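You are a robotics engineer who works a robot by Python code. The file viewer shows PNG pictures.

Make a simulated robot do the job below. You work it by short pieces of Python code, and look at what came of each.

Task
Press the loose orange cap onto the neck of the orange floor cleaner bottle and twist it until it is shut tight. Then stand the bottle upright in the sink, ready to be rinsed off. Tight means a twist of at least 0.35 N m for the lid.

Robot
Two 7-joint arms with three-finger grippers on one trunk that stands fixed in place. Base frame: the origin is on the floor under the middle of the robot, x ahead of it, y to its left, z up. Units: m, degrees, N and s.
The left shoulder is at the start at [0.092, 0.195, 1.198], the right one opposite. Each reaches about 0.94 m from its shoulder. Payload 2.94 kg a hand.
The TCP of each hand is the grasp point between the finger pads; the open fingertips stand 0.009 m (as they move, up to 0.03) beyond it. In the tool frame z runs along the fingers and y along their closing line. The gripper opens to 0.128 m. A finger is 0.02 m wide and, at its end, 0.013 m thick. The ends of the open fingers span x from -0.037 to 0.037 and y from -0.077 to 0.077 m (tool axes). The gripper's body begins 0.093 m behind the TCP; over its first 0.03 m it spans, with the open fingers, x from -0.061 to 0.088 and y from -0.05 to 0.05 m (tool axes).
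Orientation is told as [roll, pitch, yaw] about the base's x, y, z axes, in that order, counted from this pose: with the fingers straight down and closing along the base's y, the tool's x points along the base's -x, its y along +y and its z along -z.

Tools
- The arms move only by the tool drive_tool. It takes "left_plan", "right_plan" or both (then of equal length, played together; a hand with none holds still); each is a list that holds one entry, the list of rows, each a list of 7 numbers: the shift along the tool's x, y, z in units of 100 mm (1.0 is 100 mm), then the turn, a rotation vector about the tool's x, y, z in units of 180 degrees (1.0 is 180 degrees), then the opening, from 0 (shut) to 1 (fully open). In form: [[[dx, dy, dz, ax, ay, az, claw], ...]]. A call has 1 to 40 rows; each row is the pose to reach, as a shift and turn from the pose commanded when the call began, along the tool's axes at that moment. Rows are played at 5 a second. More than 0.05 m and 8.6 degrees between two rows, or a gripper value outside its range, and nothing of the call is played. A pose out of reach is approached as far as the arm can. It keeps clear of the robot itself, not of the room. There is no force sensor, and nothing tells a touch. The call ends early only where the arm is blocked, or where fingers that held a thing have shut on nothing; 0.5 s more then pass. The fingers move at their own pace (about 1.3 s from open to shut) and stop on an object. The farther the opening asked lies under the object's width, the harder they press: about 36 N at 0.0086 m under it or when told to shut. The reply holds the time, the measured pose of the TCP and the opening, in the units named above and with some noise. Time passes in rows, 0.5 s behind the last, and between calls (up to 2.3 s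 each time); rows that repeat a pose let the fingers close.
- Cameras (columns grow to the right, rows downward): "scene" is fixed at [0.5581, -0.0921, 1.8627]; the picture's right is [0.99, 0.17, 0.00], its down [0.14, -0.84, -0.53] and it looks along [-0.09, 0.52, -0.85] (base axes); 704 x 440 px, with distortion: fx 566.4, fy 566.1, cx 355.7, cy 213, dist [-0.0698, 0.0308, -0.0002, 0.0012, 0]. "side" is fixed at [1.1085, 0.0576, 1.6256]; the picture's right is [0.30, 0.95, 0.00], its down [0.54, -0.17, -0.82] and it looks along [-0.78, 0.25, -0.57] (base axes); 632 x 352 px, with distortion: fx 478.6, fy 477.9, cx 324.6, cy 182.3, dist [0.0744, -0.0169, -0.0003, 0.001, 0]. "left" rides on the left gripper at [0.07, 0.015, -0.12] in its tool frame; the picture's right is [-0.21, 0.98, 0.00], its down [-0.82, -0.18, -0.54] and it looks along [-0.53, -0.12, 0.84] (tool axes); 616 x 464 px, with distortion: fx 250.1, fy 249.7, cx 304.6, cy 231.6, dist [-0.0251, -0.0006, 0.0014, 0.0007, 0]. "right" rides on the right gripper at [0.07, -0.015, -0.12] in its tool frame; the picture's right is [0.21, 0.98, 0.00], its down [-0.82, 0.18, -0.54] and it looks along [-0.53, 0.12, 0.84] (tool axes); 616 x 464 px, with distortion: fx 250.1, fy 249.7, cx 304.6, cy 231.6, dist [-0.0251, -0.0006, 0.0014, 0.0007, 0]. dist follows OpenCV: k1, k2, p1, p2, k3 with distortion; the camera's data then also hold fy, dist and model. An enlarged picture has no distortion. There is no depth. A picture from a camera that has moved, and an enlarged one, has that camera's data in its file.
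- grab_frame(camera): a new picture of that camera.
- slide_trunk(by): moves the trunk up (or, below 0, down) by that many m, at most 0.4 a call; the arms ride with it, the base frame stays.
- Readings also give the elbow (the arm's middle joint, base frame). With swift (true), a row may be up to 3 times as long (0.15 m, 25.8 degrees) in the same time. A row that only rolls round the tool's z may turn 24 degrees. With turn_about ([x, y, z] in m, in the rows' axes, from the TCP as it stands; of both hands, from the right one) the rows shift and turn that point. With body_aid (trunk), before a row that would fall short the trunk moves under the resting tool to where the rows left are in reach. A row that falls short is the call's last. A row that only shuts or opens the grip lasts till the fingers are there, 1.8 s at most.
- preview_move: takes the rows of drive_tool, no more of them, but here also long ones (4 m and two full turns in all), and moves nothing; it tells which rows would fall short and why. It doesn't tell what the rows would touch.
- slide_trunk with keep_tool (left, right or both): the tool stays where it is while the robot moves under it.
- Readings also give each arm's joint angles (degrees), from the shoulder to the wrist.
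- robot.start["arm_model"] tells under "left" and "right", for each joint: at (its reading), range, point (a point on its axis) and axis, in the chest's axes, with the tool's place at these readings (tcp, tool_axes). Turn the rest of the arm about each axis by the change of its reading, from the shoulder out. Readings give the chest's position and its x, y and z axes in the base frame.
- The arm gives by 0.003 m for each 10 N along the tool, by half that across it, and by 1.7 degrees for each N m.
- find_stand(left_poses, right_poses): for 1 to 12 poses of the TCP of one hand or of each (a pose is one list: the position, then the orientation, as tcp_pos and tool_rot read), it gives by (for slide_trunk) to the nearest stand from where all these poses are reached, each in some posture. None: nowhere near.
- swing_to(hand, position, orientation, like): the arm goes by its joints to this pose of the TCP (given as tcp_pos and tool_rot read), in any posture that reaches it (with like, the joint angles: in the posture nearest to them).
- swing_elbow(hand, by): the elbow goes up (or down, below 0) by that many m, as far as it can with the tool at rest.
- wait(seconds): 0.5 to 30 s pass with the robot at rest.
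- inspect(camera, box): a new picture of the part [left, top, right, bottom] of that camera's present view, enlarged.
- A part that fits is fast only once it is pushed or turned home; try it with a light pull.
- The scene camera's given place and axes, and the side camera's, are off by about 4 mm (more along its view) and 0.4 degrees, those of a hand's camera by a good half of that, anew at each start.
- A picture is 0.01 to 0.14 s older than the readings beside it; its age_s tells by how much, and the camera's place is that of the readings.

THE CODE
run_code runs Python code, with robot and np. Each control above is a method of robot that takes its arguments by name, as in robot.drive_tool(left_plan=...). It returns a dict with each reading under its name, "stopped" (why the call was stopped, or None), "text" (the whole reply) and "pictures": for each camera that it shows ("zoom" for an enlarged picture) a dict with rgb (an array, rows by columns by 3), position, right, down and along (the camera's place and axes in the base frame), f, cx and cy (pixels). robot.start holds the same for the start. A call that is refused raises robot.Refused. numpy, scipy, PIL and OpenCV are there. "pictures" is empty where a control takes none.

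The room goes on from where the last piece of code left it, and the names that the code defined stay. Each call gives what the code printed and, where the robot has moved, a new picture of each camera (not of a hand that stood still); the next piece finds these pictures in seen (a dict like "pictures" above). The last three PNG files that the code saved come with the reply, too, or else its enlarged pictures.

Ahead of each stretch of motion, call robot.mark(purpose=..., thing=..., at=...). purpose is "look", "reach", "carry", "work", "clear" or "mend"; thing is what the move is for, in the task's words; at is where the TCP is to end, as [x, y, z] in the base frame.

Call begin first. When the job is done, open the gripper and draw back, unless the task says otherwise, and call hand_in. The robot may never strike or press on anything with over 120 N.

Request:
begin()

```text
The code runs in /workdir/runs/start0.
clock: 0.0
left_tcp_pos: [0.3732, 0.4214, 1.348]
left_tool_rot: [0.0, 0.0, 0.0]
left_opening: 0.128
left_joint angles: [59.6, 132.1, -4.3, 92.5, 131.8, -114.8, 15.9]
left_elbow: [0.0826, 0.4813, 1.4247]
right_tcp_pos: [0.3364, 0.029, 1.36]
right_tool_rot: [0.2, 0.0, 0.0]
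right_opening: 0.1279
right_joint angles: [147.1, 48.1, -51.0, 101.5, -46.2, 115.2, -75.4]
right_elbow: [0.3896, -0.2609, 1.4332]
trunk travel left (down, up): [-0.416, 0.131]
chest position: [0.0521, 0.0001, 1.2077]
chest axes: [[0.8859, 0.0, -0.4638], [0.0, 1.0, 0.0], [0.4638, 0.0, 0.8859]]
at 0 s; pictures: scene, right, left, side
```

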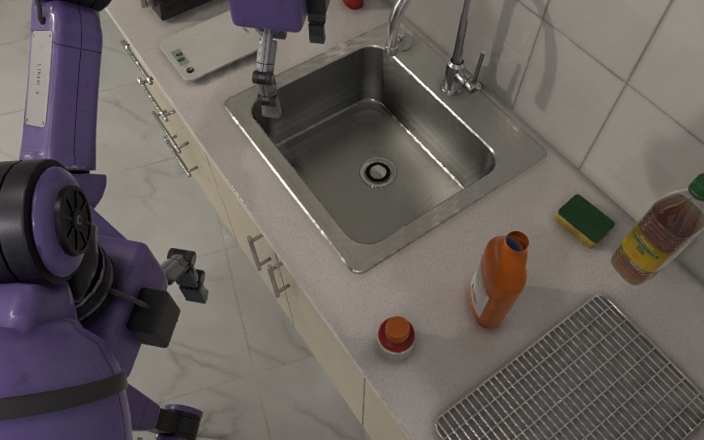

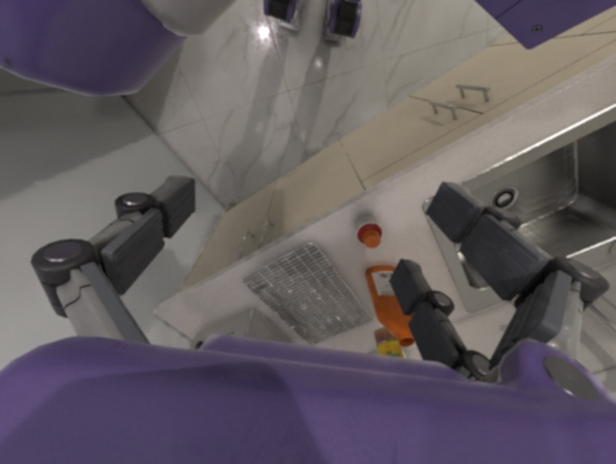

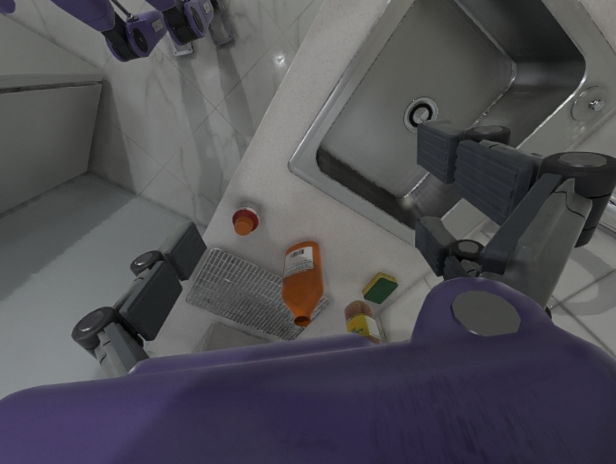

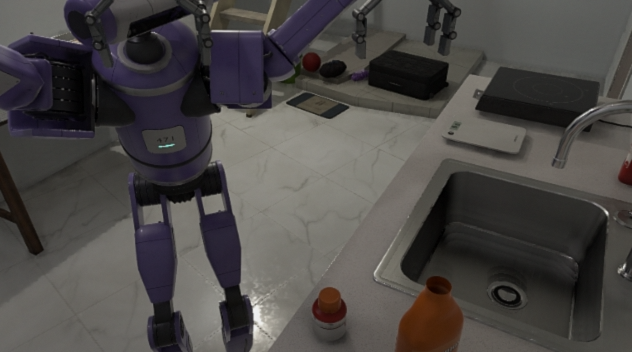

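```python
import json
print({k:(v if k!='pictures' else list(v)) for k,v in robot.start.items() if k not in('text',)})
from PIL import Image
def save(p,name): Image.fromarray(p['rgb']).save(name)
z1=robot.inspect(camera='scene',box=[350,210,560,380])['pictures']['zoom']
z2=robot.inspect(camera='side',box=[290,255,490,352])['pictures']['zoom']
z3=robot.inspect(camera='left',box=[215,190,345,335])['pictures']['zoom']
for z in (z1,z2,z3): print({k:(v if k!='rgb' else v.shape) for k,v in z.items()})
print({k:(v if k!='rgb' else v.shape) for k,v in robot.start['pictures']['left'].items()})
```

```text
{'stopped': None, 'clock': 0.0, 'left_tcp_pos': [0.3732, 0.4214, 1.348], 'left_tool_rot': [0.0, 0.0, 0.0], 'left_opening': 0.128, 'left_joint angles': [59.6, 132.1, -4.3, 92.5, 131.8, -114.8, 15.9], 'left_elbow': [0.0826, 0.4813, 1.4247], 'right_tcp_pos': [0.3364, 0.029, 1.36], 'right_tool_rot': [0.2, 0.0, 0.0], 'right_opening': 0.1279, 'right_joint angles': [147.1, 48.1, -51.0, 101.5, -46.2, 115.2, -75.4], 'right_elbow': [0.3896, -0.2609, 1.4332], 'trunk travel left (down, up)': [-0.416, 0.131], 'chest position': [0.0521, 0.0001, 1.2077], 'chest axes': [[0.8859, 0.0, -0.4638], [0.0, 1.0, 0.0], [0.4638, 0.0, 0.8859]], 'pictures': ['scene', 'right', 'left', 'side'], 'arm_model': {'left': {'at': [59.61, 132.07, -4.28, 92.53, 131.78, -114.8, 15.95], 'range': [[-66.0, 170.0], [-23.0, 147.0], [-147.0, 147.0], [2.0, 144.0], [-164.0, 164.0], [-115.0, 115.0], [-172.0, 172.0]], 'point': [[0.02, 0.1256, 0.0], [0.0386, 0.1954, 0.0102], [-0.001, 0.2832, 0.0617], [-0.0759, 0.4813, 0.2067], [-0.0243, 0.4793, 0.3061], [0.1079, 0.4223, 0.4836], [0.1334, 0.4223, 0.4348]], 'axis': [[0.0, -0.9553, -0.2955], [0.5059, -0.2549, 0.8241], [0.3629, -0.8038, -0.4714], [0.7426, 0.5551, -0.3747], [-0.5783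, 0.2494, -0.7767], [-0.243, -0.9616, -0.1279], [-0.4643, -0.0004, 0.8857]], 'slides': [False, False, False, False, False, False, False], 'tcp': [0.2184, 0.4224, 0.2728], 'tool_axes': [[-0.8857, -0.0002, -0.4643], [-0.0004, 1.0, 0.0003], [0.4643, 0.0004, -0.8857]]}, 'right': {'at': [147.07, 48.14, -50.96, 101.52, -46.22, 115.16, -75.39], 'range': [[-66.0, 170.0], [-23.0, 147.0], [-147.0, 147.0], [2.0, 144.0], [-164.0, 164.0], [-115.0, 115.0], [-172.0, 172.0]], 'point': [[0.02, -0.1256, 0.0], [0.0317, -0.1869, 0.0379], [0.0826, -0.2173, 0.1296], [0.1917, -0.2621, 0.3576], [0.1612, -0.1713, 0.4156], [0.0702, 0.0287, 0.4781], [0.0957, 0.0288, 0.4294]], 'axis': [[0.0, -0.9553, 0.2955], [0.8393, -0.1607, -0.5194], [0.4663, -0.2786, 0.8396], [-0.828, -0.4716, 0.3033], [-0.3983, 0.8754, 0.2738], [-0.8578, -0.2499, -0.4491], [0.4633, 0.0023, -0.8862]], 'slides': [False, False, False, False, False, False, False], 'tcp': [0.1805, 0.0293, 0.2672], 'tool_axes': [[-0.8862, 0.0024, -0.4633], [0.0011, 1.0, 0.0031], [0.4633, 0.0023, -0.8862]]}}}
{'position': array([ 0.5581, -0.0921,  1.8627]), 'right': array([0.9856, 0.1693, 0.    ]), 'down': array([ 0.1438, -0.8372, -0.5276]), 'along': array([-0.0893,  0.52  , -0.8495]), 'f': 1450.9, 'cx': 94.2, 'cy': 7.6, 'age_s': 0.02, 'rgb': (442, 704, 3)}
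{'position': array([1.1085, 0.0576, 1.6256]), 'right': array([0.3027, 0.9531, 0.    ]), 'down': array([ 0.5428, -0.1724, -0.8219]), 'along': array([-0.7834,  0.2488, -0.5696]), 'f': 1526.1, 'cx': 110.2, 'cy': -208.1, 'age_s': 0.054, 'rgb': (351, 632, 3)}
{'position': array([0.3036, 0.4381, 1.4672]), 'right': array([2.158e-01, 9.764e-01, 9.000e-04]), 'down': array([ 0.8218, -0.1822,  0.54  ]), 'along': array([ 0.5274, -0.1158, -0.8417]), 'f': 790.7, 'cx': 386.6, 'cy': 132.6, 'age_s': 0.05, 'rgb': (462, 616, 3)}
{'position': array([0.3036, 0.4381, 1.4672]), 'right': array([2.158e-01, 9.764e-01, 9.000e-04]), 'down': array([ 0.8218, -0.1822,  0.54  ]), 'along': array([ 0.5274, -0.1158, -0.8417]), 'f': 250.1, 'cx': 304.6, 'cy': 231.6, 'fy': 249.7, 'dist': array([-0.0251, -0.0006,  0.0014,  0.0007,  0.    ]), 'model': 'radial', 'age_s': 0.05, 'rgb': (464, 616, 3)}
at 0 s; pictures: 002_zoom.png, 003_zoom.png, 004_zoom.png
```

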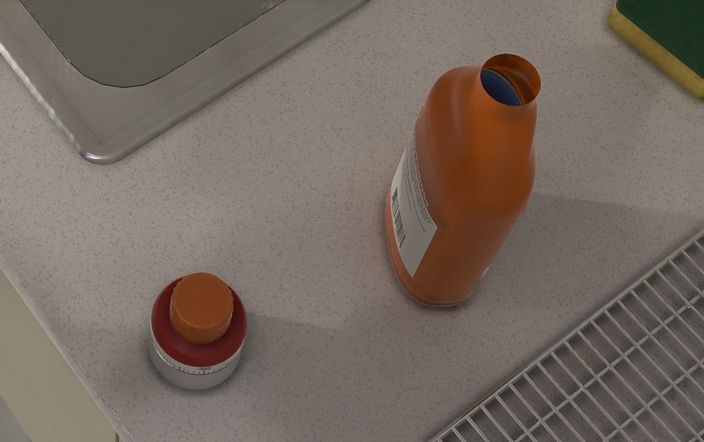

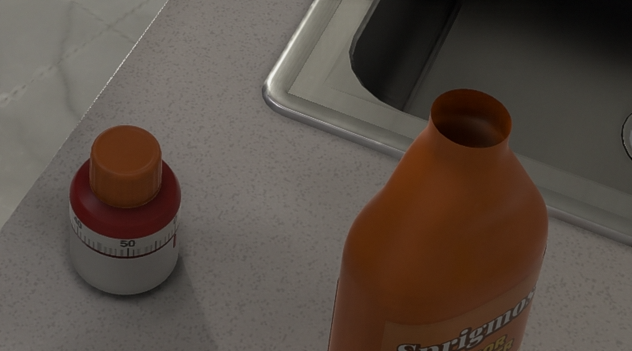

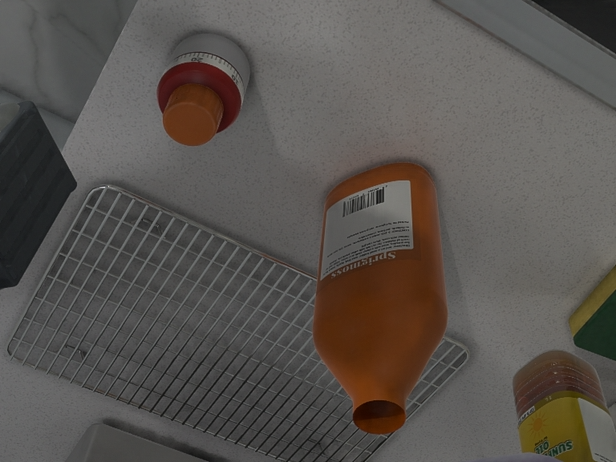

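```python
import cv2
def ray(p,u,v):
    if 'dist' in p and p.get('dist') is not None:
        K=np.array([[p['f'],0,p['cx']],[0,p.get('fy',p['f']),p['cy']],[0,0,1]])
        x,y=cv2.undistortPoints(np.array([[[u,v]]],float),K,np.array(p['dist'],float))[0,0]
    else:
        x=(u-p['cx'])/p['f']; y=(v-p['cy'])/p['f']
    d=np.array(p['along'])+x*np.array(p['right'])+y*np.array(p['down'])
    return np.array(p['position'],float), d/np.linalg.norm(d)
def tri(*obs):
    A=np.zeros((3,3));b=np.zeros(3);R=[]
    for p,u,v in obs:
        o,d=ray(p,u,v);M=np.eye(3)-np.outer(d,d);A+=M;b+=M@o;R.append((o,M))
    x=np.linalg.solve(A,b)
    return x,[round(float(np.linalg.norm(M@(x-o))),4) for o,M in R]
def onz(p,u,v,z):
    o,d=ray(p,u,v);return o+d*(z-o[2])/d[2]
def proj(p,X):
    X=np.atleast_2d(X)-p['position']
    c=np.stack([X@p['right'],X@p['down'],X@p['along']],1)
    if p.get('dist') is not None:
        K=np.array([[p['f'],0,p['cx']],[0,p.get('fy',p['f']),p['cy']],[0,0,1]])
        return cv2.projectPoints(c,np.zeros(3),np.zeros(3),K,np.array(p['dist'],float))[0][:,0]
    return np.stack([p['cx']+p['f']*c[:,0]/c[:,2],p['cy']+p['f']*c[:,1]/c[:,2]],1)
def zoom(cam,box): return robot.inspect(camera=cam,box=[int(b) for b in box])['pictures']['zoom']
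np.set_printoptions(precision=4,suppress=True)
print('cap top',tri((z1,202,300),(z2,126,150),(z3,190,123)))
print('neck top',tri((z1,511,80),(z2,471,118),(z3,379,417)))
c1=zoom('scene',[360,305,440,365]);c2=zoom('side',[285,280,390,345]);c3=zoom('left',[215,195,280,245])
```

```text
cap top (array([0.5667, 0.2387, 0.9914]), [0.0033, 0.001, 0.0028])
neck top (array([0.7217, 0.3419, 1.14  ]), [0.0023, 0.0012, 0.0021])
at 0 s; pictures: 005_zoom.png, 006_zoom.png, 007_zoom.png
```

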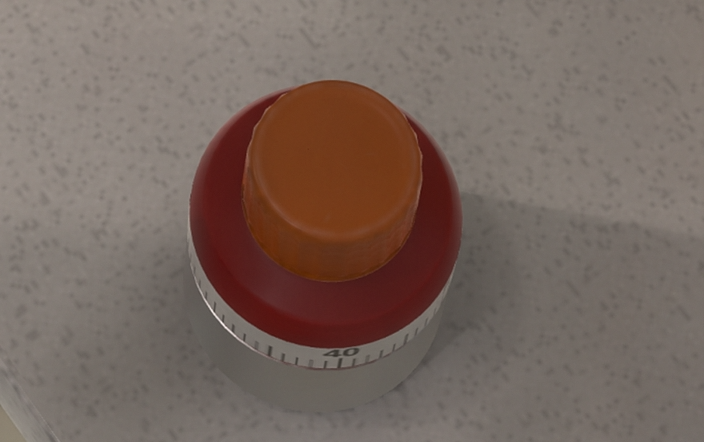

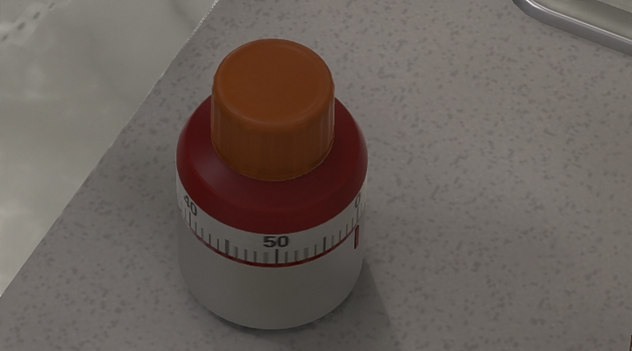

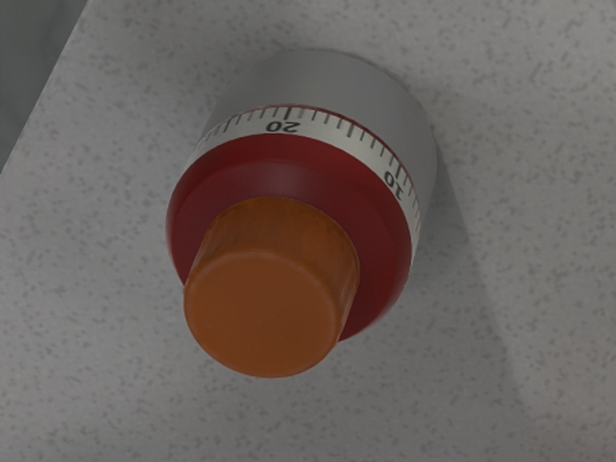

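```python
print('cap top',tri((c1,334,161),(c2,273,85),(c3,262,313)))
S=robot.start['pictures']
b1=zoom('scene',[440,220,560,340]);b2=zoom('left',[260,230,345,335]);b3=zoom('right',[335,205,440,360])
```

```text
cap top (array([0.5672, 0.2383, 0.9908]), [0.0029, 0.0007, 0.0027])
at 0 s; pictures: 008_zoom.png, 009_zoom.png, 010_zoom.png
```

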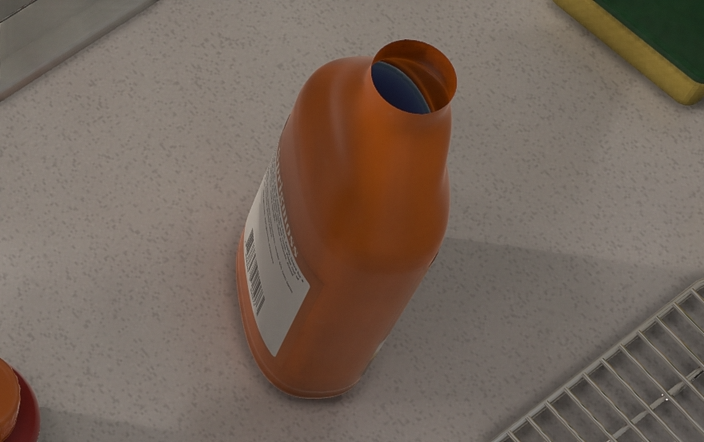

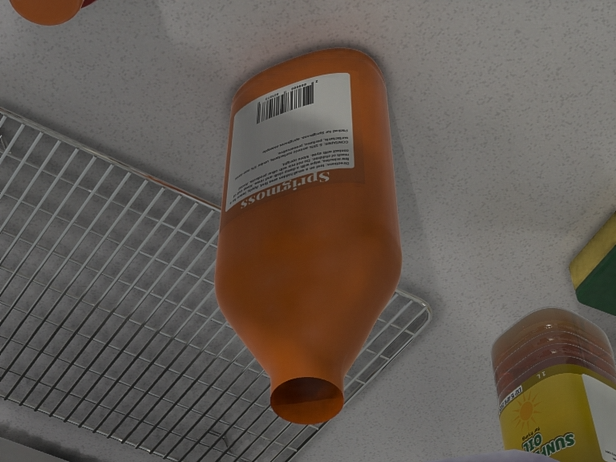

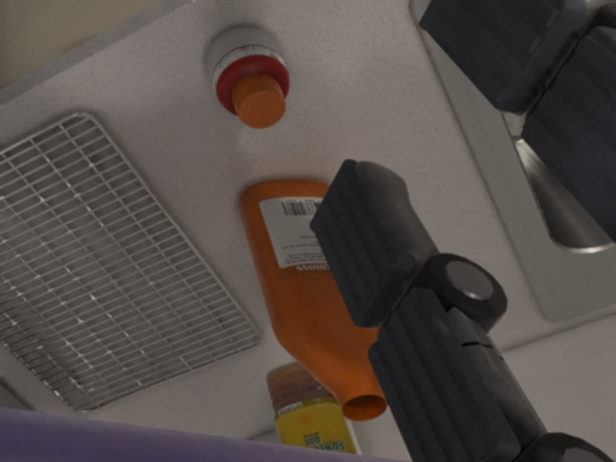

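```python
s1=zoom('scene',[210,0,570,285]);s2=zoom('side',[360,90,632,352]);s3=zoom('left',[280,0,616,260])
```

```text
at 0 s; pictures: 011_zoom.png, 012_zoom.png, 013_zoom.png
```

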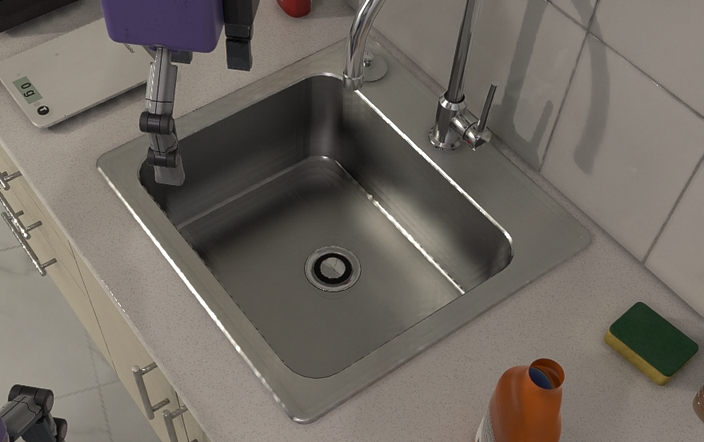

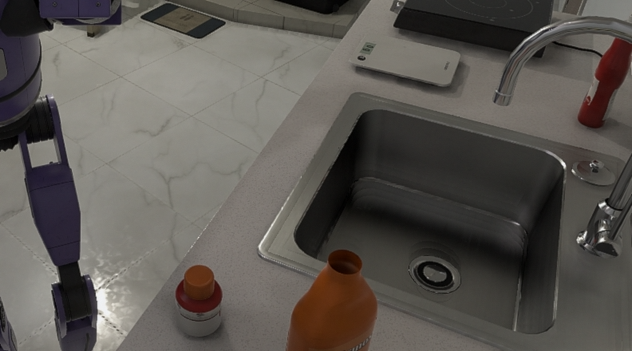

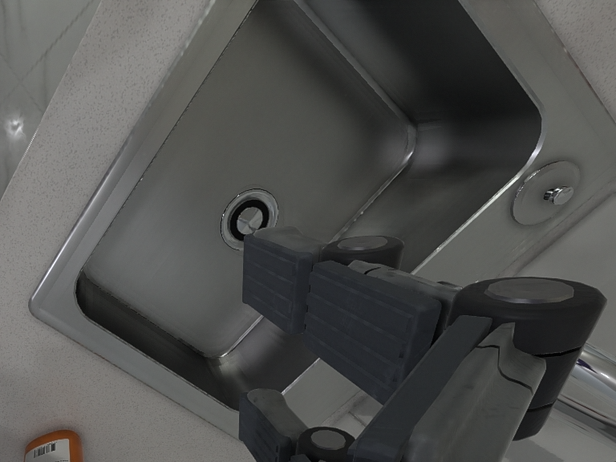

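```python
print('neck',tri((b1,414,77),(b2,307,400),(b3,365,408),(z2,471,118)))
print('cap',tri((c1,334,161),(c2,273,85),(c3,262,313),(b3,262,109)))
print('drain',tri((s1,333,268),(s2,434,273),(s3,250,218)))
print('rim corner',tri((s1,299,421),(s2,259,254),(s3,31,309)))
print('rim corner2',tri((s1,97,163),(s2,353,93)))
print('plug',tri((s1,368,56),(s2,595,163),(s3,563,195)))
print('spout',tri((s1,352,88),(s2,502,102)))
print('tap base',tri((s1,445,140),(s2,598,243)))
print('rack corner',tri((z3,465,353),(b3,259,338),(S['scene'],599,296)))
def topview(p,z,x0=0.2,x1=1.1,y0=0,y1=1.1,res=0.001):
    xs=np.arange(x0,x1,res);ys=np.arange(y1,y0,-res)
    X,Y=np.meshgrid(xs,ys);P=np.stack([X.ravel(),Y.ravel(),np.full(X.size,z)],1)
    uv=proj(p,P).reshape(X.shape+(2,)).astype(np.float32)
    im=cv2.remap(p['rgb'],uv[...,0],uv[...,1],cv2.INTER_LINEAR).copy()
    for x in np.arange(np.ceil(x0*10)/10,x1,0.1):
        c=int(round((x-x0)/res));cv2.line(im,(c,0),(c,im.shape[0]),(0,255,255),1);cv2.putText(im,'%.1f'%x,(c+2,12),0,0.4,(255,255,0))
    for y in np.arange(np.ceil(y0*10)/10,y1,0.1):
        c=int(round((y1-y)/res));cv2.line(im,(0,c),(im.shape[1],c),(0,255,255),1);cv2.putText(im,'%.1f'%y,(2,c-2),0,0.4,(255,255,0))
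    return im
Image.fromarray(topview(S['scene'],0.90)).save('top.png')
```

```text
neck (array([0.7203, 0.3438, 1.1414]), [0.0036, 0.0032, 0.0063, 0.0018])
cap (array([0.5666, 0.2402, 0.9924]), [0.0036, 0.002, 0.0035, 0.0057])
drain (array([0.4671, 0.7279, 0.7279]), [0.0066, 0.0028, 0.0044])
rim corner (array([0.4788, 0.3641, 0.9055]), [0.0017, 0.0005, 0.0013])
rim corner2 (array([0.1154, 0.7269, 0.9093]), [0.0009, 0.0009])
plug (array([0.4761, 1.0021, 0.9277]), [0.0057, 0.0042, 0.0037])
spout (array([0.4844, 0.7326, 1.1098]), [0.0021, 0.0021])
tap base (array([0.6184, 0.8668, 0.9074]), [0.0025, 0.0025])
rack corner (array([0.9197, 0.3861, 0.9221]), [0.0036, 0.0062, 0.0045])
at 0 s; pictures: top.png
```

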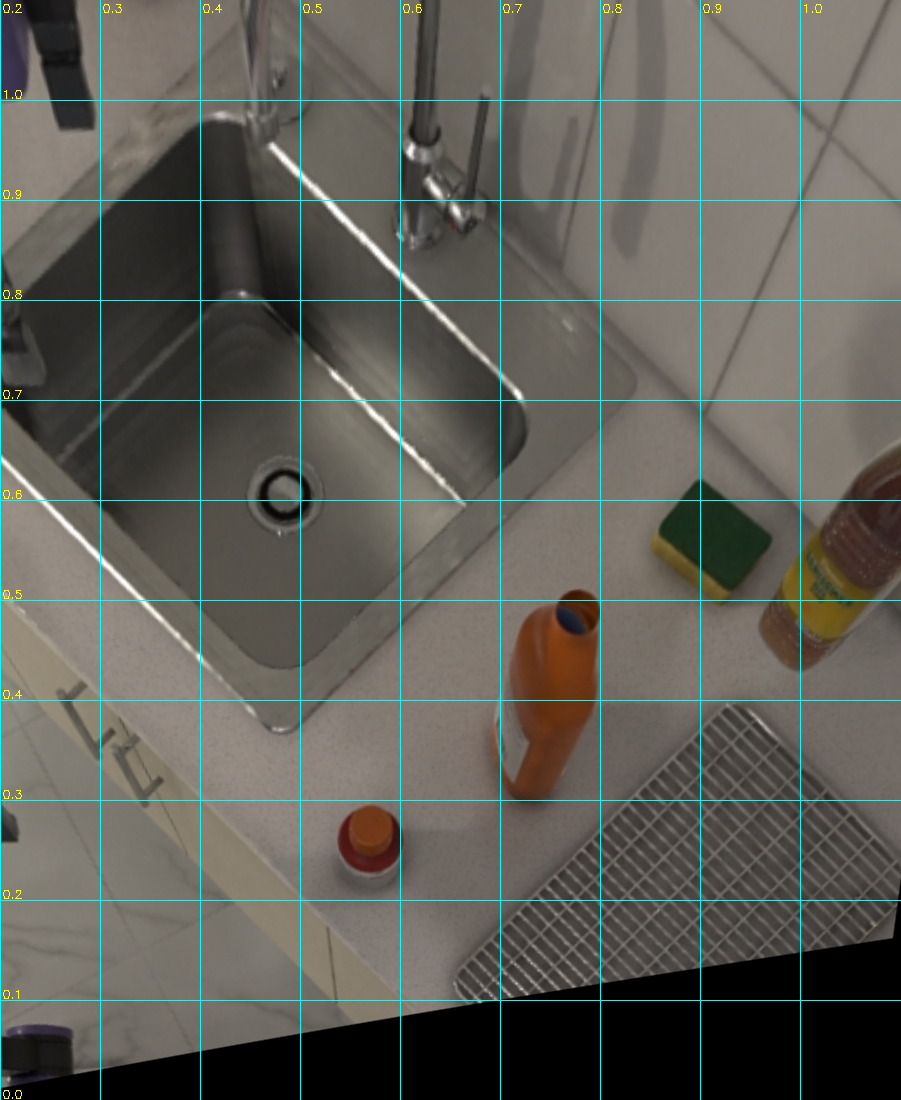

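```python
from scipy.optimize import least_squares, minimize
from scipy.spatial.transform import Rotation as Rot
b4=zoom('side',[380,270,490,352])
def omask(p):
    hsv=cv2.cvtColor(p['rgb'],cv2.COLOR_RGB2HSV)
    m=((hsv[...,0]>4)&(hsv[...,0]<20)&(hsv[...,1]>100)).astype(np.uint8)
    return m
def ring(c,a,b,th,z,n=3.0,N=120):
    t=np.linspace(0,2*np.pi,N,endpoint=False)
    x=a*np.sign(np.cos(t))*np.abs(np.cos(t))**(2/n);y=b*np.sign(np.sin(t))*np.abs(np.sin(t))**(2/n)
    return np.stack([c[0]+x*np.cos(th)-y*np.sin(th),c[1]+x*np.sin(th)+y*np.cos(th),np.full(N,z)],1)
# silhouette points of the straight body
pts={'b1':(b1,(414,77),[(293,111),(280,138),(262,181),(246,220),(238,245),(236,275),(240,310),(249,348),(264,378),(285,393),(315,398),(345,392),(365,372),(385,340),(410,298),(436,255),(447,228)]),
     'b2':(b2,(307,400),[(216,280),(219,230),(225,170),(231,105),(240,87),(260,71),(295,56),(330,48),(355,49),(375,60),(385,82),(391,140),(397,205),(401,260)])}
def sd(poly,q): return np.array([cv2.pointPolygonTest(poly,(float(u),float(v)),True) for u,v in q])
def res(x):
    a,b,th,n,z0,z1_=x;r=[]
    for k,(p,nk,q) in pts.items():
        c=onz(p,*nk,1.1405)
        P=np.vstack([ring(c,a,b,th,z0,n),ring(c,a,b,th,z1_,n)])
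        h=cv2.convexHull(proj(p,P).astype(np.float32));r+=list(sd(h,q))
    return np.array(r)
f=least_squares(res,[0.05,0.028,np.radians(95),3,0.906,1.07],diff_step=1e-3,x_scale=[.01,.01,.1,1,.01,.01])
print(f.x,np.degrees(f.x[2]),np.abs(f.fun).mean())
a,b,th,n,z0,z1_=f.x
ims=[]
for p,nk in((b1,(414,77)),(b2,(307,400)),(b3,(365,408)),(z2,(471,118))):
    im=p['rgb'].copy();c=onz(p,*nk,1.1405);print(c)
    for P in (ring(c,a,b,th,z0,n),ring(c,a,b,th,z1_,n),ring(c,a,b,th,1.0,n),ring(c,.017,.017,0,1.1405,2)):
        cv2.polylines(im,[proj(p,P).round().astype(np.int32)],True,(0,255,0),1)
    ims.append(cv2.copyMakeBorder(im,0,464-im.shape[0],0,704-im.shape[1],0))
Image.fromarray(np.vstack([np.hstack(ims[:2]),np.hstack(ims[2:])])).save('fit.png')
```

```text
[0.0492 0.0308 1.7715 2.8231 0.9103 1.0612] 101.50114694019683 0.6743716789670036
[0.7235 0.3423 1.1405]
[0.7175 0.3421 1.1405]
[0.7244 0.3532 1.1405]
[0.7206 0.3423 1.1405]
at 0 s; pictures: fit.png
```

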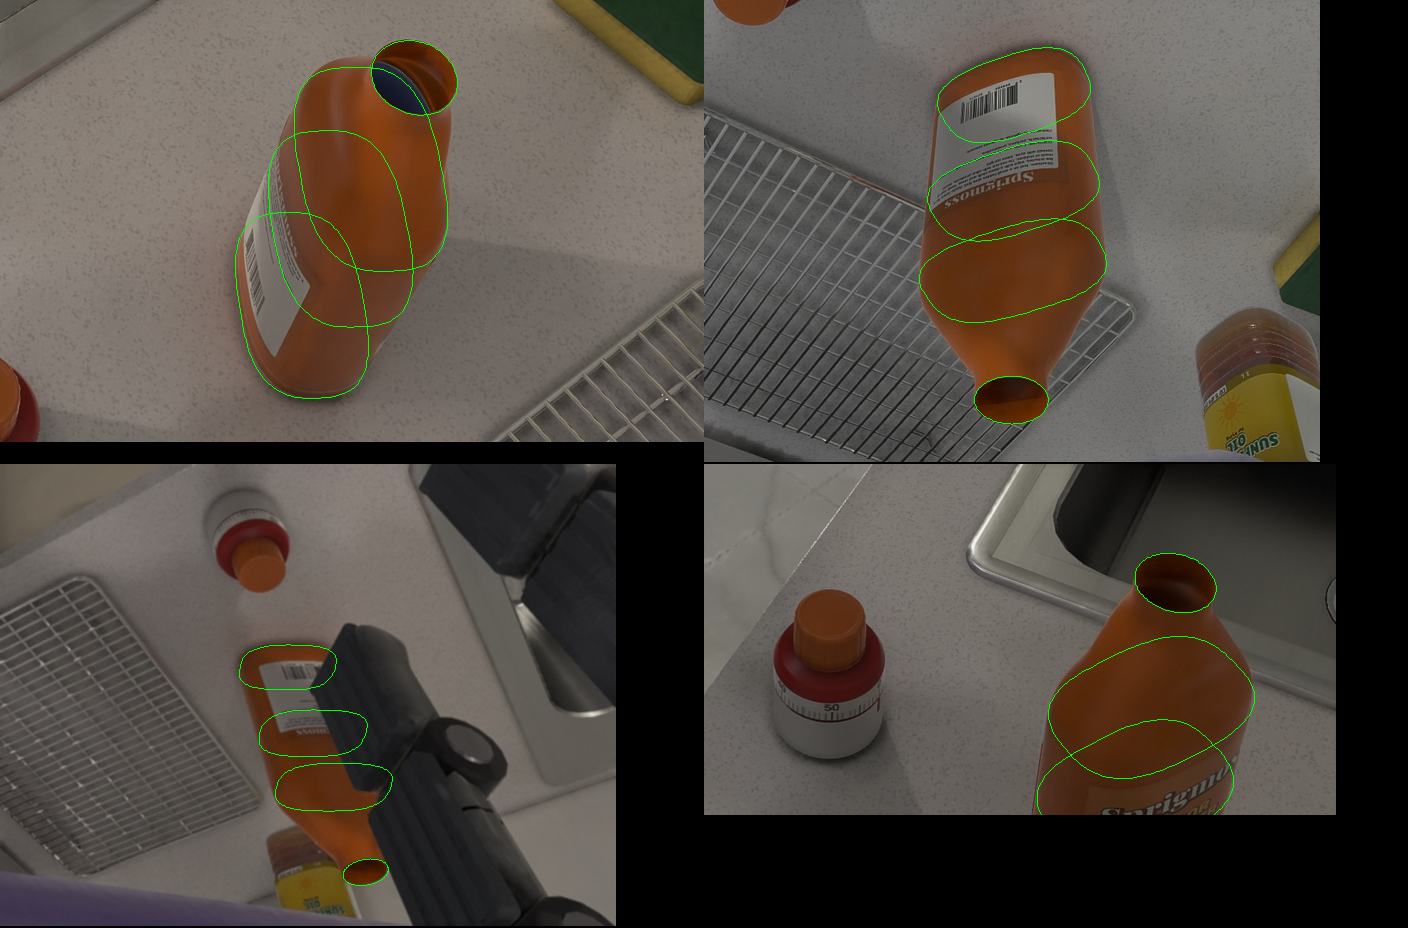

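```python
ims=[]
for p,nk in((c1,(334,161)),(c2,(273,85)),(c3,(262,313))):
    im=p['rgb'].copy();c=onz(p,*nk,0.991);print(c)
    for P in (ring(c,.0185,.0185,0,0.991,2),ring(c,.0195,.0195,0,0.966,2),ring(c,.031,.031,0,0.906,2)):
        cv2.polylines(im,[proj(p,P).round().astype(np.int32)],True,(0,255,0),1)
    ims.append(cv2.copyMakeBorder(im,0,464-im.shape[0],0,0,0))
Image.fromarray(np.hstack(ims)).save('fit.png')
R0=np.diag([-1.,1,-1])
def rpy2R(r): return Rot.from_euler('xyz',r,degrees=True).as_matrix()@R0
def R2rpy(R): return Rot.from_matrix(R@R0.T).as_euler('xyz',degrees=True)
def sideR(head,pitch,flip=False):
    h,p=np.radians([head,pitch]);z=np.array([np.cos(h)*np.cos(p),np.sin(h)*np.cos(p),-np.sin(p)])
    y=np.array([-np.sin(h),np.cos(h),0])*(-1 if not flip else 1);x=np.cross(y,z)
    return np.stack([x,y,z],1)
print(sideR(0,0))
B=np.array([0.721,0.3425])
for head in (11.5,101.5):
  for pitch in (0,15,30):
    for flip in (False,True):
        R=sideR(head,pitch,flip)
        r=robot.find_stand(right_poses=[[*B,1.0,*R2rpy(R)]])
        print(head,pitch,flip,r['text'])
for yaw in (0,90,180,-90):
    print(yaw,robot.find_stand(left_poses=[[*B,1.17,0,0,yaw],[*B,1.13,0,0,yaw],[.567,.239,.98,0,0,yaw],[.47,.58,.96,0,0,yaw]])['text'])
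```

```text
[0.5699 0.2392 0.991 ]
[0.5665 0.2387 0.991 ]
[0.5644 0.2376 0.991 ]
[[ 0.  0.  1.]
 [ 0. -1.  0.]
 [ 1. -0. -0.]]
solution.py:74: UserWarning: Gimbal lock detected. Setting third angle to zero since it is not possible to uniquely determine all angles.
11.5 0 False by: -0.2
11.5 0 True by: -0.2
11.5 15 False by: -0.2
11.5 15 True by: -0.2
11.5 30 False by: -0.2
11.5 30 True by: -0.2
101.5 0 False by: -0.4
101.5 0 True by: -0.4
101.5 15 False by: None
101.5 15 True by: None
101.5 30 False by: None
101.5 30 True by: None
0 by: None
90 by: None
180 by: None
-90 by: None
at 0 s; pictures: scene, side, fit.png
```

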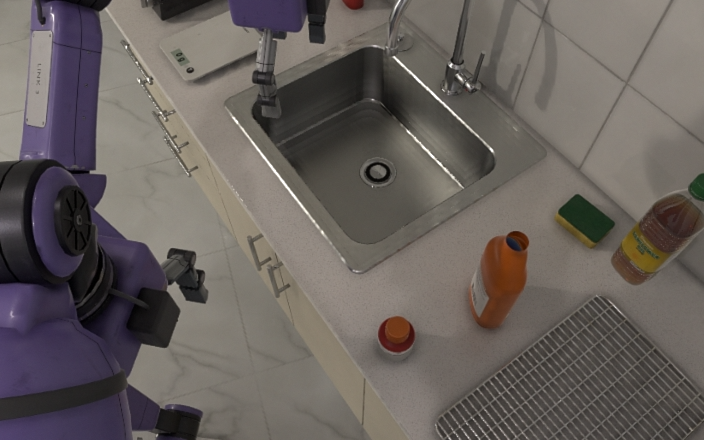

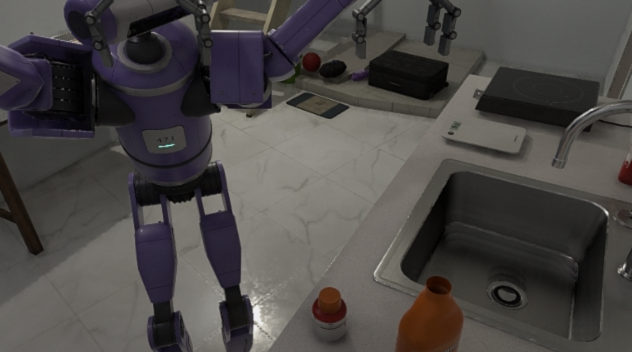

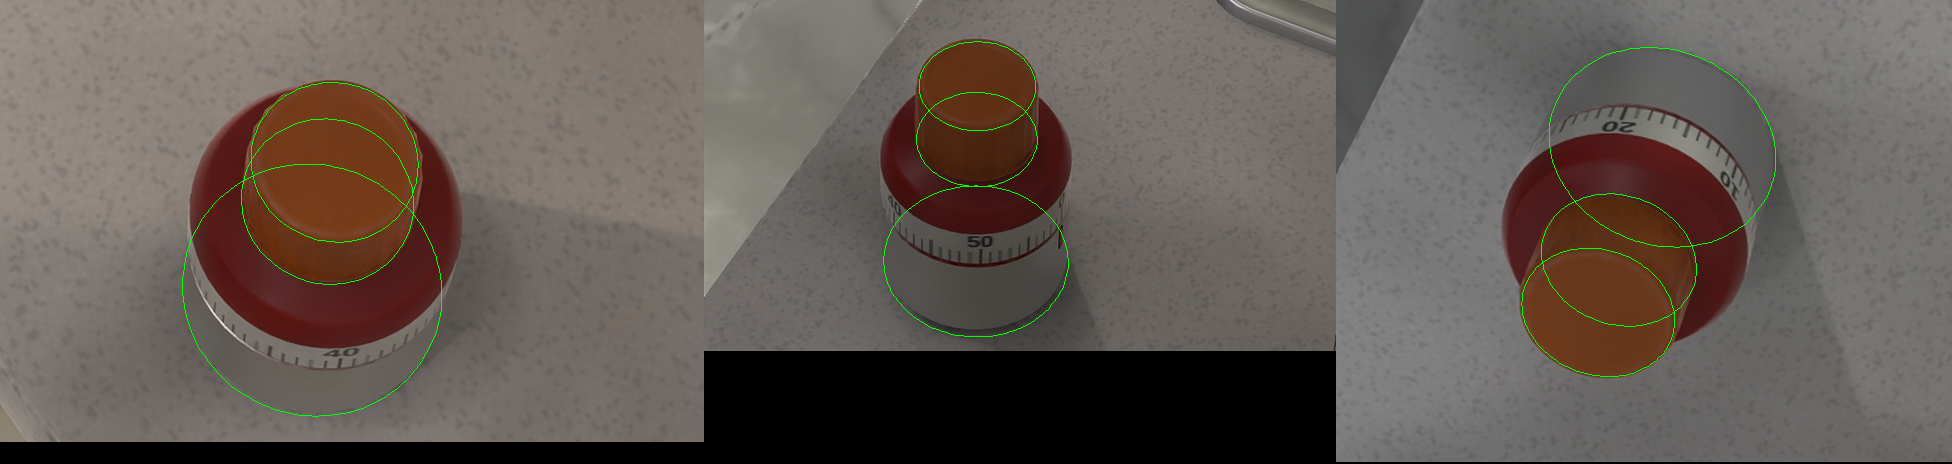

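```python
import warnings;warnings.filterwarnings('ignore')
AM=robot.start['arm_model']
def fk(hand,q,chest=None,pts=False):
    m=AM[hand];R=np.eye(3);t=np.zeros(3);P=[]
    for i in range(7):
        a=np.array(m['axis'][i]);a=a/np.linalg.norm(a);p=np.array(m['point'][i])
        P.append(R@p+t)
        Ri=cv2.Rodrigues(a*np.radians(q[i]-m['at'][i]))[0]
        t=t+R@(p-Ri@p);R=R@Ri
    pos=R@np.array(m['tcp'])+t;Rt=R@np.array(m['tool_axes']).T
    cp,cR=chest
    if pts: return cR@pos+cp,cR@Rt,np.array(P)@cR.T+cp
    return cR@pos+cp,cR@Rt
def chest_of(r): return np.array(r['chest position']),np.array(r['chest axes']).T
ch0=chest_of(robot.start)
for h in('left','right'):
    p,R,P=fk(h,robot.start[h+'_joint angles'],ch0,True);print(p,R2rpy(R));print(P, np.linalg.norm(np.diff(P,axis=0),axis=1))
for P in ([*B,1.17],[*B,1.13],[.567,.239,.98],[.47,.58,.96],[.47,.53,1.17],[.68,.33,1.16],[.66,.33,1.16],[.64,.33,1.16],[.62,.33,1.16],[.60,.36,1.16]):
    print(P,robot.find_stand(left_poses=[[*P,0,0,0]])['text'])
```

```text
[0.3721 0.4226 1.3482] [ 0.0167 -0.0244  0.003 ]
[[0.0698 0.1257 1.1984]
 [0.091  0.1955 1.1988]
 [0.0798 0.2833 1.2629]
 [0.0807 0.4813 1.4261]
 [0.1725 0.4794 1.4903]
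 [0.372  0.4225 1.5862]
 [0.3719 0.4225 1.5311]] [0.073  0.1092 0.2567 0.112  0.2285 0.0551]
[0.3358 0.0294 1.3606] [ 0.0504  0.0392 -0.1117]
[[ 0.0698 -0.1255  1.1984]
 [ 0.0978 -0.1868  1.2266]
 [ 0.1854 -0.2171  1.2843]
 [ 0.3878 -0.2617  1.4357]
 [ 0.3876 -0.1709  1.5012]
 [ 0.336   0.0292  1.5986]
 [ 0.336   0.0292  1.5437]] [0.073  0.1092 0.2567 0.112  0.2284 0.055 ]
[np.float64(0.721), np.float64(0.3425), 1.17] by: None
[np.float64(0.721), np.float64(0.3425), 1.13] by: None
[0.567, 0.239, 0.98] by: 0.0
[0.47, 0.58, 0.96] by: 0.0
[0.47, 0.53, 1.17] by: 0.0
[0.68, 0.33, 1.16] by: 0.1
[0.66, 0.33, 1.16] by: 0.0
[0.64, 0.33, 1.16] by: 0.0
[0.62, 0.33, 1.16] by: 0.0
[0.6, 0.36, 1.16] by: 0.0
at 0 s; pictures: scene, side
```

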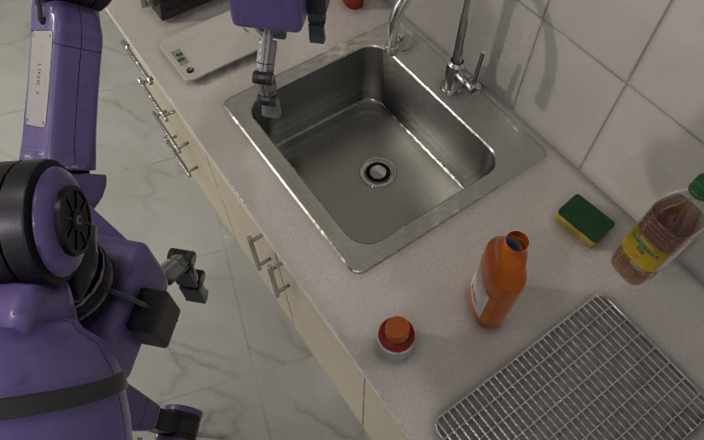

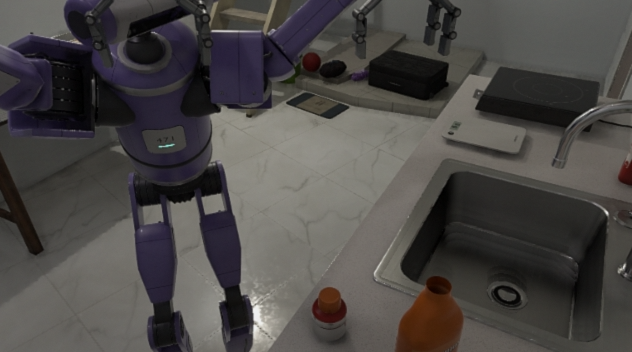

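```python
def ik(hand,pos,R,q0,chest,w=1e-4,margin=2):
    rg=np.array(AM[hand]['range']);lo=rg[:,0]+margin;hi=rg[:,1]-margin
    q0=np.clip(q0,lo+1e-3,hi-1e-3)
    def f(q):
        p,Rt=fk(hand,q,chest)
        return np.r_[p-pos,0.3*cv2.Rodrigues(Rt@R.T)[0].ravel(),w*np.radians(q-q0)]
    s=least_squares(f,q0,bounds=(lo,hi),x_scale=50,max_nfev=60)
    return s.x,np.linalg.norm(s.fun[:6])
def ikall(hand,pos,R,chest,n=12,seed=0):
    rg=np.array(AM[hand]['range']);rs=np.random.RandomState(seed);out=[]
    for i in range(n):
        q,e=ik(hand,pos,R,rs.uniform(rg[:,0],rg[:,1]),chest);out.append((e,q))
    out.sort(key=lambda a:a[0]);return out
np.set_printoptions(precision=3,suppress=True,linewidth=160)
qL=np.array(robot.start['left_joint angles']);qR=np.array(robot.start['right_joint angles'])
for P in ([*B,1.17],[*B,1.13],[.567,.239,.98],[.47,.58,.96]):
    q,e=ik('left',np.array(P),R0,qL,ch0);print(P,q,e,fk('left',q,ch0,True)[2][3])
for head in (11.5,25,40,60,80,101.5):
  for pitch in (0,15,30):
    o=ikall('right',np.array([*B,1.02]),sideR(head,pitch),ch0,4);print(head,pitch,round(o[0][0],4),o[0][1])
def row(p0,Ra,p1,Rb,claw):
    return [*(Ra.T@(np.array(p1)-p0)*10),*(Rot.from_matrix(Ra.T@Rb).as_rotvec()/np.pi),claw]
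pL=np.array(robot.start['left_tcp_pos']);pR=np.array(robot.start['right_tcp_pos'])
print(robot.preview_move(left_plan=[[row(pL,R0,[*B,1.17],R0,1),row(pL,R0,[*B,1.13],R0,1)]])['text'])
print(robot.preview_move(right_plan=[[row(pR,R0,[*B,1.02],sideR(11.5,15),1)]])['text'])
print(robot.preview_move(right_plan=[[row(pR,R0,[*B,1.02],sideR(11.5,15,True),1)]])['text'])
```

```text
[np.float64(0.721), np.float64(0.3425), 1.17] [-49.708 145.     89.974  55.497 105.565 -94.466  14.402] 0.04899658551555172 [0.334 0.406 1.331]
[np.float64(0.721), np.float64(0.3425), 1.13] [-53.365 145.     89.975  57.055 105.437 -91.14   14.938] 0.04370458264931086 [0.337 0.409 1.317]
[0.567, 0.239, 0.98] [-37.942 142.697  54.28   97.567 115.079 -63.758  40.183] 8.495230194447992e-08 [0.314 0.416 1.355]
[0.47, 0.58, 0.96] [ 53.25  112.1   -47.838  89.663 111.253 -68.838  -2.312] 2.2756757477630446e-08 [0.154 0.538 1.309]
11.5 0 0.0 [ 85.137 -11.198 -46.604  54.281 129.281  56.509  82.05 ]
11.5 15 0.0 [ 83.581 -17.841 -28.955  57.81  139.258  57.811  57.221]
11.5 30 0.0 [ 91.21  -19.313 -21.227  54.158 153.999  67.453  46.216]
25 0 0.0 [ 98.324   6.364 -75.479  65.404 -26.243 -55.41  -81.446]
25 15 0.0 [ 128.476    7.481 -110.394   68.42  -161.981   52.544  117.734]
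25 30 0.0 [ 84.289 -20.956 -11.522  63.137 160.271  60.583  22.366]
40 0 0.0 [ 77.648   0.783 -40.569  68.724 153.969  23.904  56.497]
40 15 0.0062 [ 72.867 -21.     -5.331  70.98    0.367 -40.35  170.   ]
40 30 0.0 [ 116.698   16.202  -84.747   67.901 -142.558   39.456   67.312]
60 0 0.0 [ 90.723  15.309 -60.667  63.084 117.124   3.033 122.692]
60 15 0.0 [114.73   21.707 -94.07   66.566 161.771   9.356 116.294]
60 30 0.0 [ 90.288   1.871 -27.98   61.614  42.738 -51.838 169.99 ]
80 0 0.0 [ 87.408  -3.015  -9.403  39.158  98.322 -48.508  95.431]
80 15 0.0 [100.979  14.194 -59.737  45.519 -48.529  32.339 -69.358]
80 30 0.0 [113.088  14.94  -77.207  42.52  -47.925  35.924 -53.636]
101.5 0 0.043 [ 107.027    2.707  -77.642   10.218    1.995   67.096 -105.268]
101.5 15 0.034 [111.576   3.083 -76.444  10.242 -14.634  65.284 -95.317]
101.5 30 0.0321 [116.725   2.477 -81.091  10.234 -25.631  65.198 -85.221]
left hand would fall short: row 1, 2 (row 1: joint 2 at its end (1 is at the shoulder); short by 0.071 m and 0.0 degrees; the last pose is in reach with the trunk moved by 0.1 m; with body_aid the robot looks for a place from which the rows are in reach)
every row is in reach
right hand would fall short: row 1 (row 1: the arm would meet the robot's body; short by 0.04 m and 5.0 degrees; another posture of the arm reaches the last pose; with body_aid the robot looks for a place from which the rows are in reach)
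at 0 s; pictures: scene, side
```

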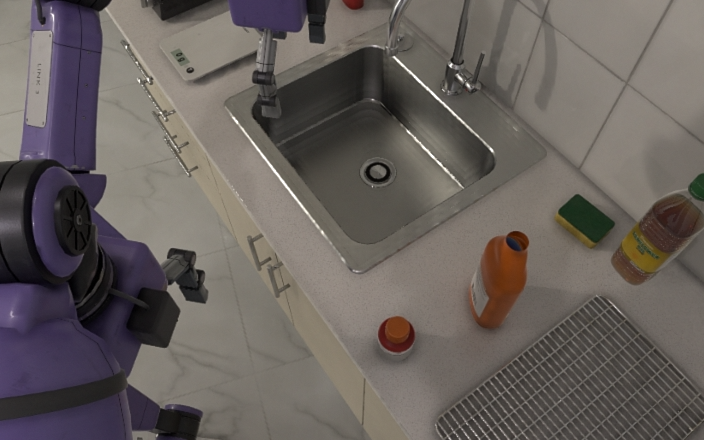

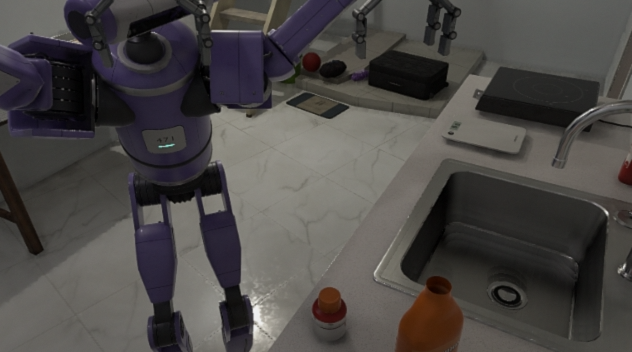

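```python
for z in (1.17,1.13):
    for e,q in ikall('left',np.array([*B,z]),R0,ch0,14):
        print(z,round(e,4),q,fk('left',q,ch0,True)[2][3])
for x,y in ((.68,.3425),(.66,.3425),(.64,.35),(.62,.36),(.60,.36)):
    print(x,y,robot.preview_move(left_plan=[[row(pL,R0,[.567,.239,.98],R0,1),row(pL,R0,[x,y,1.18],R0,1),row(pL,R0,[x,y,1.13],R0,1)]])['text'])
```

```text
1.17 0.0 [ 132.885   19.737   97.152   47.202  -95.451 -105.383  -39.516] [0.452 0.161 1.316]
1.17 0.0 [ 128.598   64.822  -86.721   47.285  -76.767  101.962 -168.955] [0.394 0.375 1.331]
1.17 0.0 [ 127.801   19.645   84.731   47.211  -83.098 -111.186  -39.44 ] [0.458 0.167 1.29 ]
1.17 0.0 [ 120.273   63.293  -65.785   47.14   -91.003  108.788 -168.213] [0.403 0.377 1.3  ]
1.17 0.0 [ 115.982   61.326  -53.729   46.91    80.031 -112.883   11.307] [0.409 0.373 1.282]
1.17 0.0 [ 116.163   61.468  -54.327   46.988  -99.471  112.686 -168.614] [0.409 0.374 1.283]
1.17 0.0 [146.596  26.785 134.668  46.824  47.346  89.527 147.602] [0.425 0.182 1.39 ]
1.17 0.0 [ 120.557   63.389  -66.538   47.149  -90.468  108.535 -168.209] [0.402 0.377 1.301]
1.17 0.0282 [ 131.253   43.228 -145.       4.     -25.791  107.281  166.999] [0.447 0.266 1.305]
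1.17 0.0489 [ -49.706  145.      89.963   55.509  -74.419   94.478 -165.592] [0.334 0.406 1.331]
1.17 0.049 [-49.706 145.     89.971  55.497 105.566 -94.465  14.402] [0.334 0.406 1.331]
1.17 0.1243 [ 132.012   36.342  145.       4.      43.155  107.511 -170.   ] [0.448 0.257 1.308]
1.17 0.3224 [168.     16.075 145.    104.94  162.    -12.927   5.176] [0.339 0.093 1.486]
1.17 0.6592 [ -64.     -21.    -126.686  142.      41.605   69.651  170.   ] [-0.243 -0.009  1.184]
1.13 0.0 [ 128.258   16.668   94.032   52.125  -90.25  -104.534  -41.873] [0.458 0.149 1.284]
1.13 0.0 [ 115.282   64.748  -64.351   52.019  -90.793  105.531 -165.941] [0.399 0.391 1.278]
1.13 0.0 [ 127.434   66.586  -92.222   52.192  -72.965   95.979 -167.312] [0.389 0.386 1.324]
1.13 0.0 [ 122.587   16.91    81.335   52.111  -77.765 -110.977  -41.162] [0.463 0.157 1.254]
1.13 0.0 [ 108.367   61.022  -45.755   51.673   75.63  -112.384   13.03 ] [0.409 0.384 1.247]
1.13 0.0 [147.768  28.426 145.     51.532  38.801  81.419 149.151] [0.422 0.187 1.394]
1.13 0.0 [144.903  24.813 135.36   51.689  49.118  84.923 145.47 ] [0.43  0.171 1.377]
1.13 0.0 [ 113.285   63.952  -59.364   51.951  -94.227  107.336 -166.032] [0.401 0.39  1.27 ]
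1.13 0.0 [ 107.82    60.631  -44.15    51.706 -105.616  113.    -167.115] [0.409 0.383 1.244]
1.13 0.0361 [ 124.025   41.709   -5.844    4.    -162.     108.927  166.755] [0.443 0.268 1.317]
1.13 0.0436 [ -53.363  145.      89.963   57.067  -74.547   91.151 -165.057] [0.337 0.409 1.317]
1.13 0.0437 [-53.363 145.     89.972  57.055 105.439 -91.139  14.938] [0.337 0.409 1.317]
1.13 0.126 [ 128.562   35.383  145.       4.      43.446  105.039 -170.   ] [0.453 0.256 1.286]
1.13 0.6586 [ -64.     -21.    -118.45   142.      46.704   67.364  170.   ] [-0.242 -0.01   1.18 ]
0.68 0.3425 left hand would fall short: row 2, 3 (row 2: joint 2 at its end (1 is at the shoulder); short by 0.028 m and 0.0 degrees; the last pose is in reach with the trunk moved by 0.05 m; with body_aid the robot looks for a place from which the rows are in reach)
0.66 0.3425 every row is in reach
0.64 0.35 every row is in reach
0.62 0.36 every row is in reach
0.6 0.36 every row is in reach
at 0 s; pictures: scene, side
```

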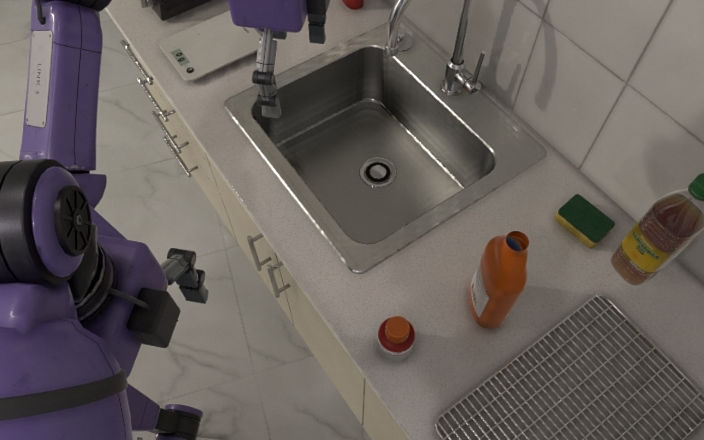

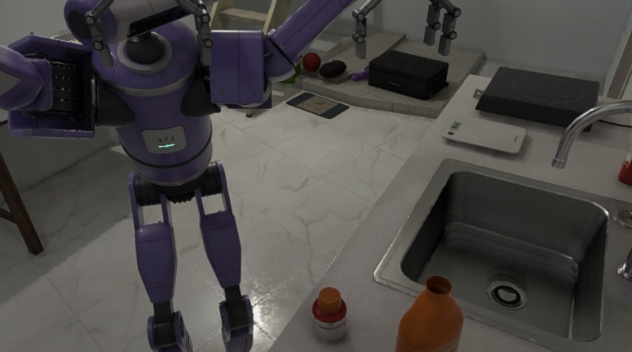

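```python
g1=zoom('side',[340,0,480,80]);g2=zoom('scene',[210,0,350,130]);g3=zoom('side',[60,0,230,90])
def draw_tool(p,pos,R,pts,col=(0,255,0)):
    im=p['rgb'].copy()
    for uv in proj(p,pos+np.array(pts)@R.T): cv2.circle(im,tuple(int(round(a)) for a in uv),2,col,-1)
    return im
fp=[[x,y,0.009] for x in (-.037,-.017,.017,.037) for y in (.064,.077)]+[[x,y,0.009] for x in (-.01,.01) for y in (-.064,-.077)]
def br(im,g=0.6): return (255*(im/255.)**g).astype(np.uint8)
Image.fromarray(br(draw_tool(g1,pL,R0,fp))).save('a.png');Image.fromarray(br(draw_tool(g2,pL,R0,fp))).save('b.png');Image.fromarray(cv2.resize(br(draw_tool(S['left'],pL,R0,fp)),None,fx=2,fy=2)).save('c.png')
```

```text
at 0 s; pictures: a.png, b.png, c.png
```

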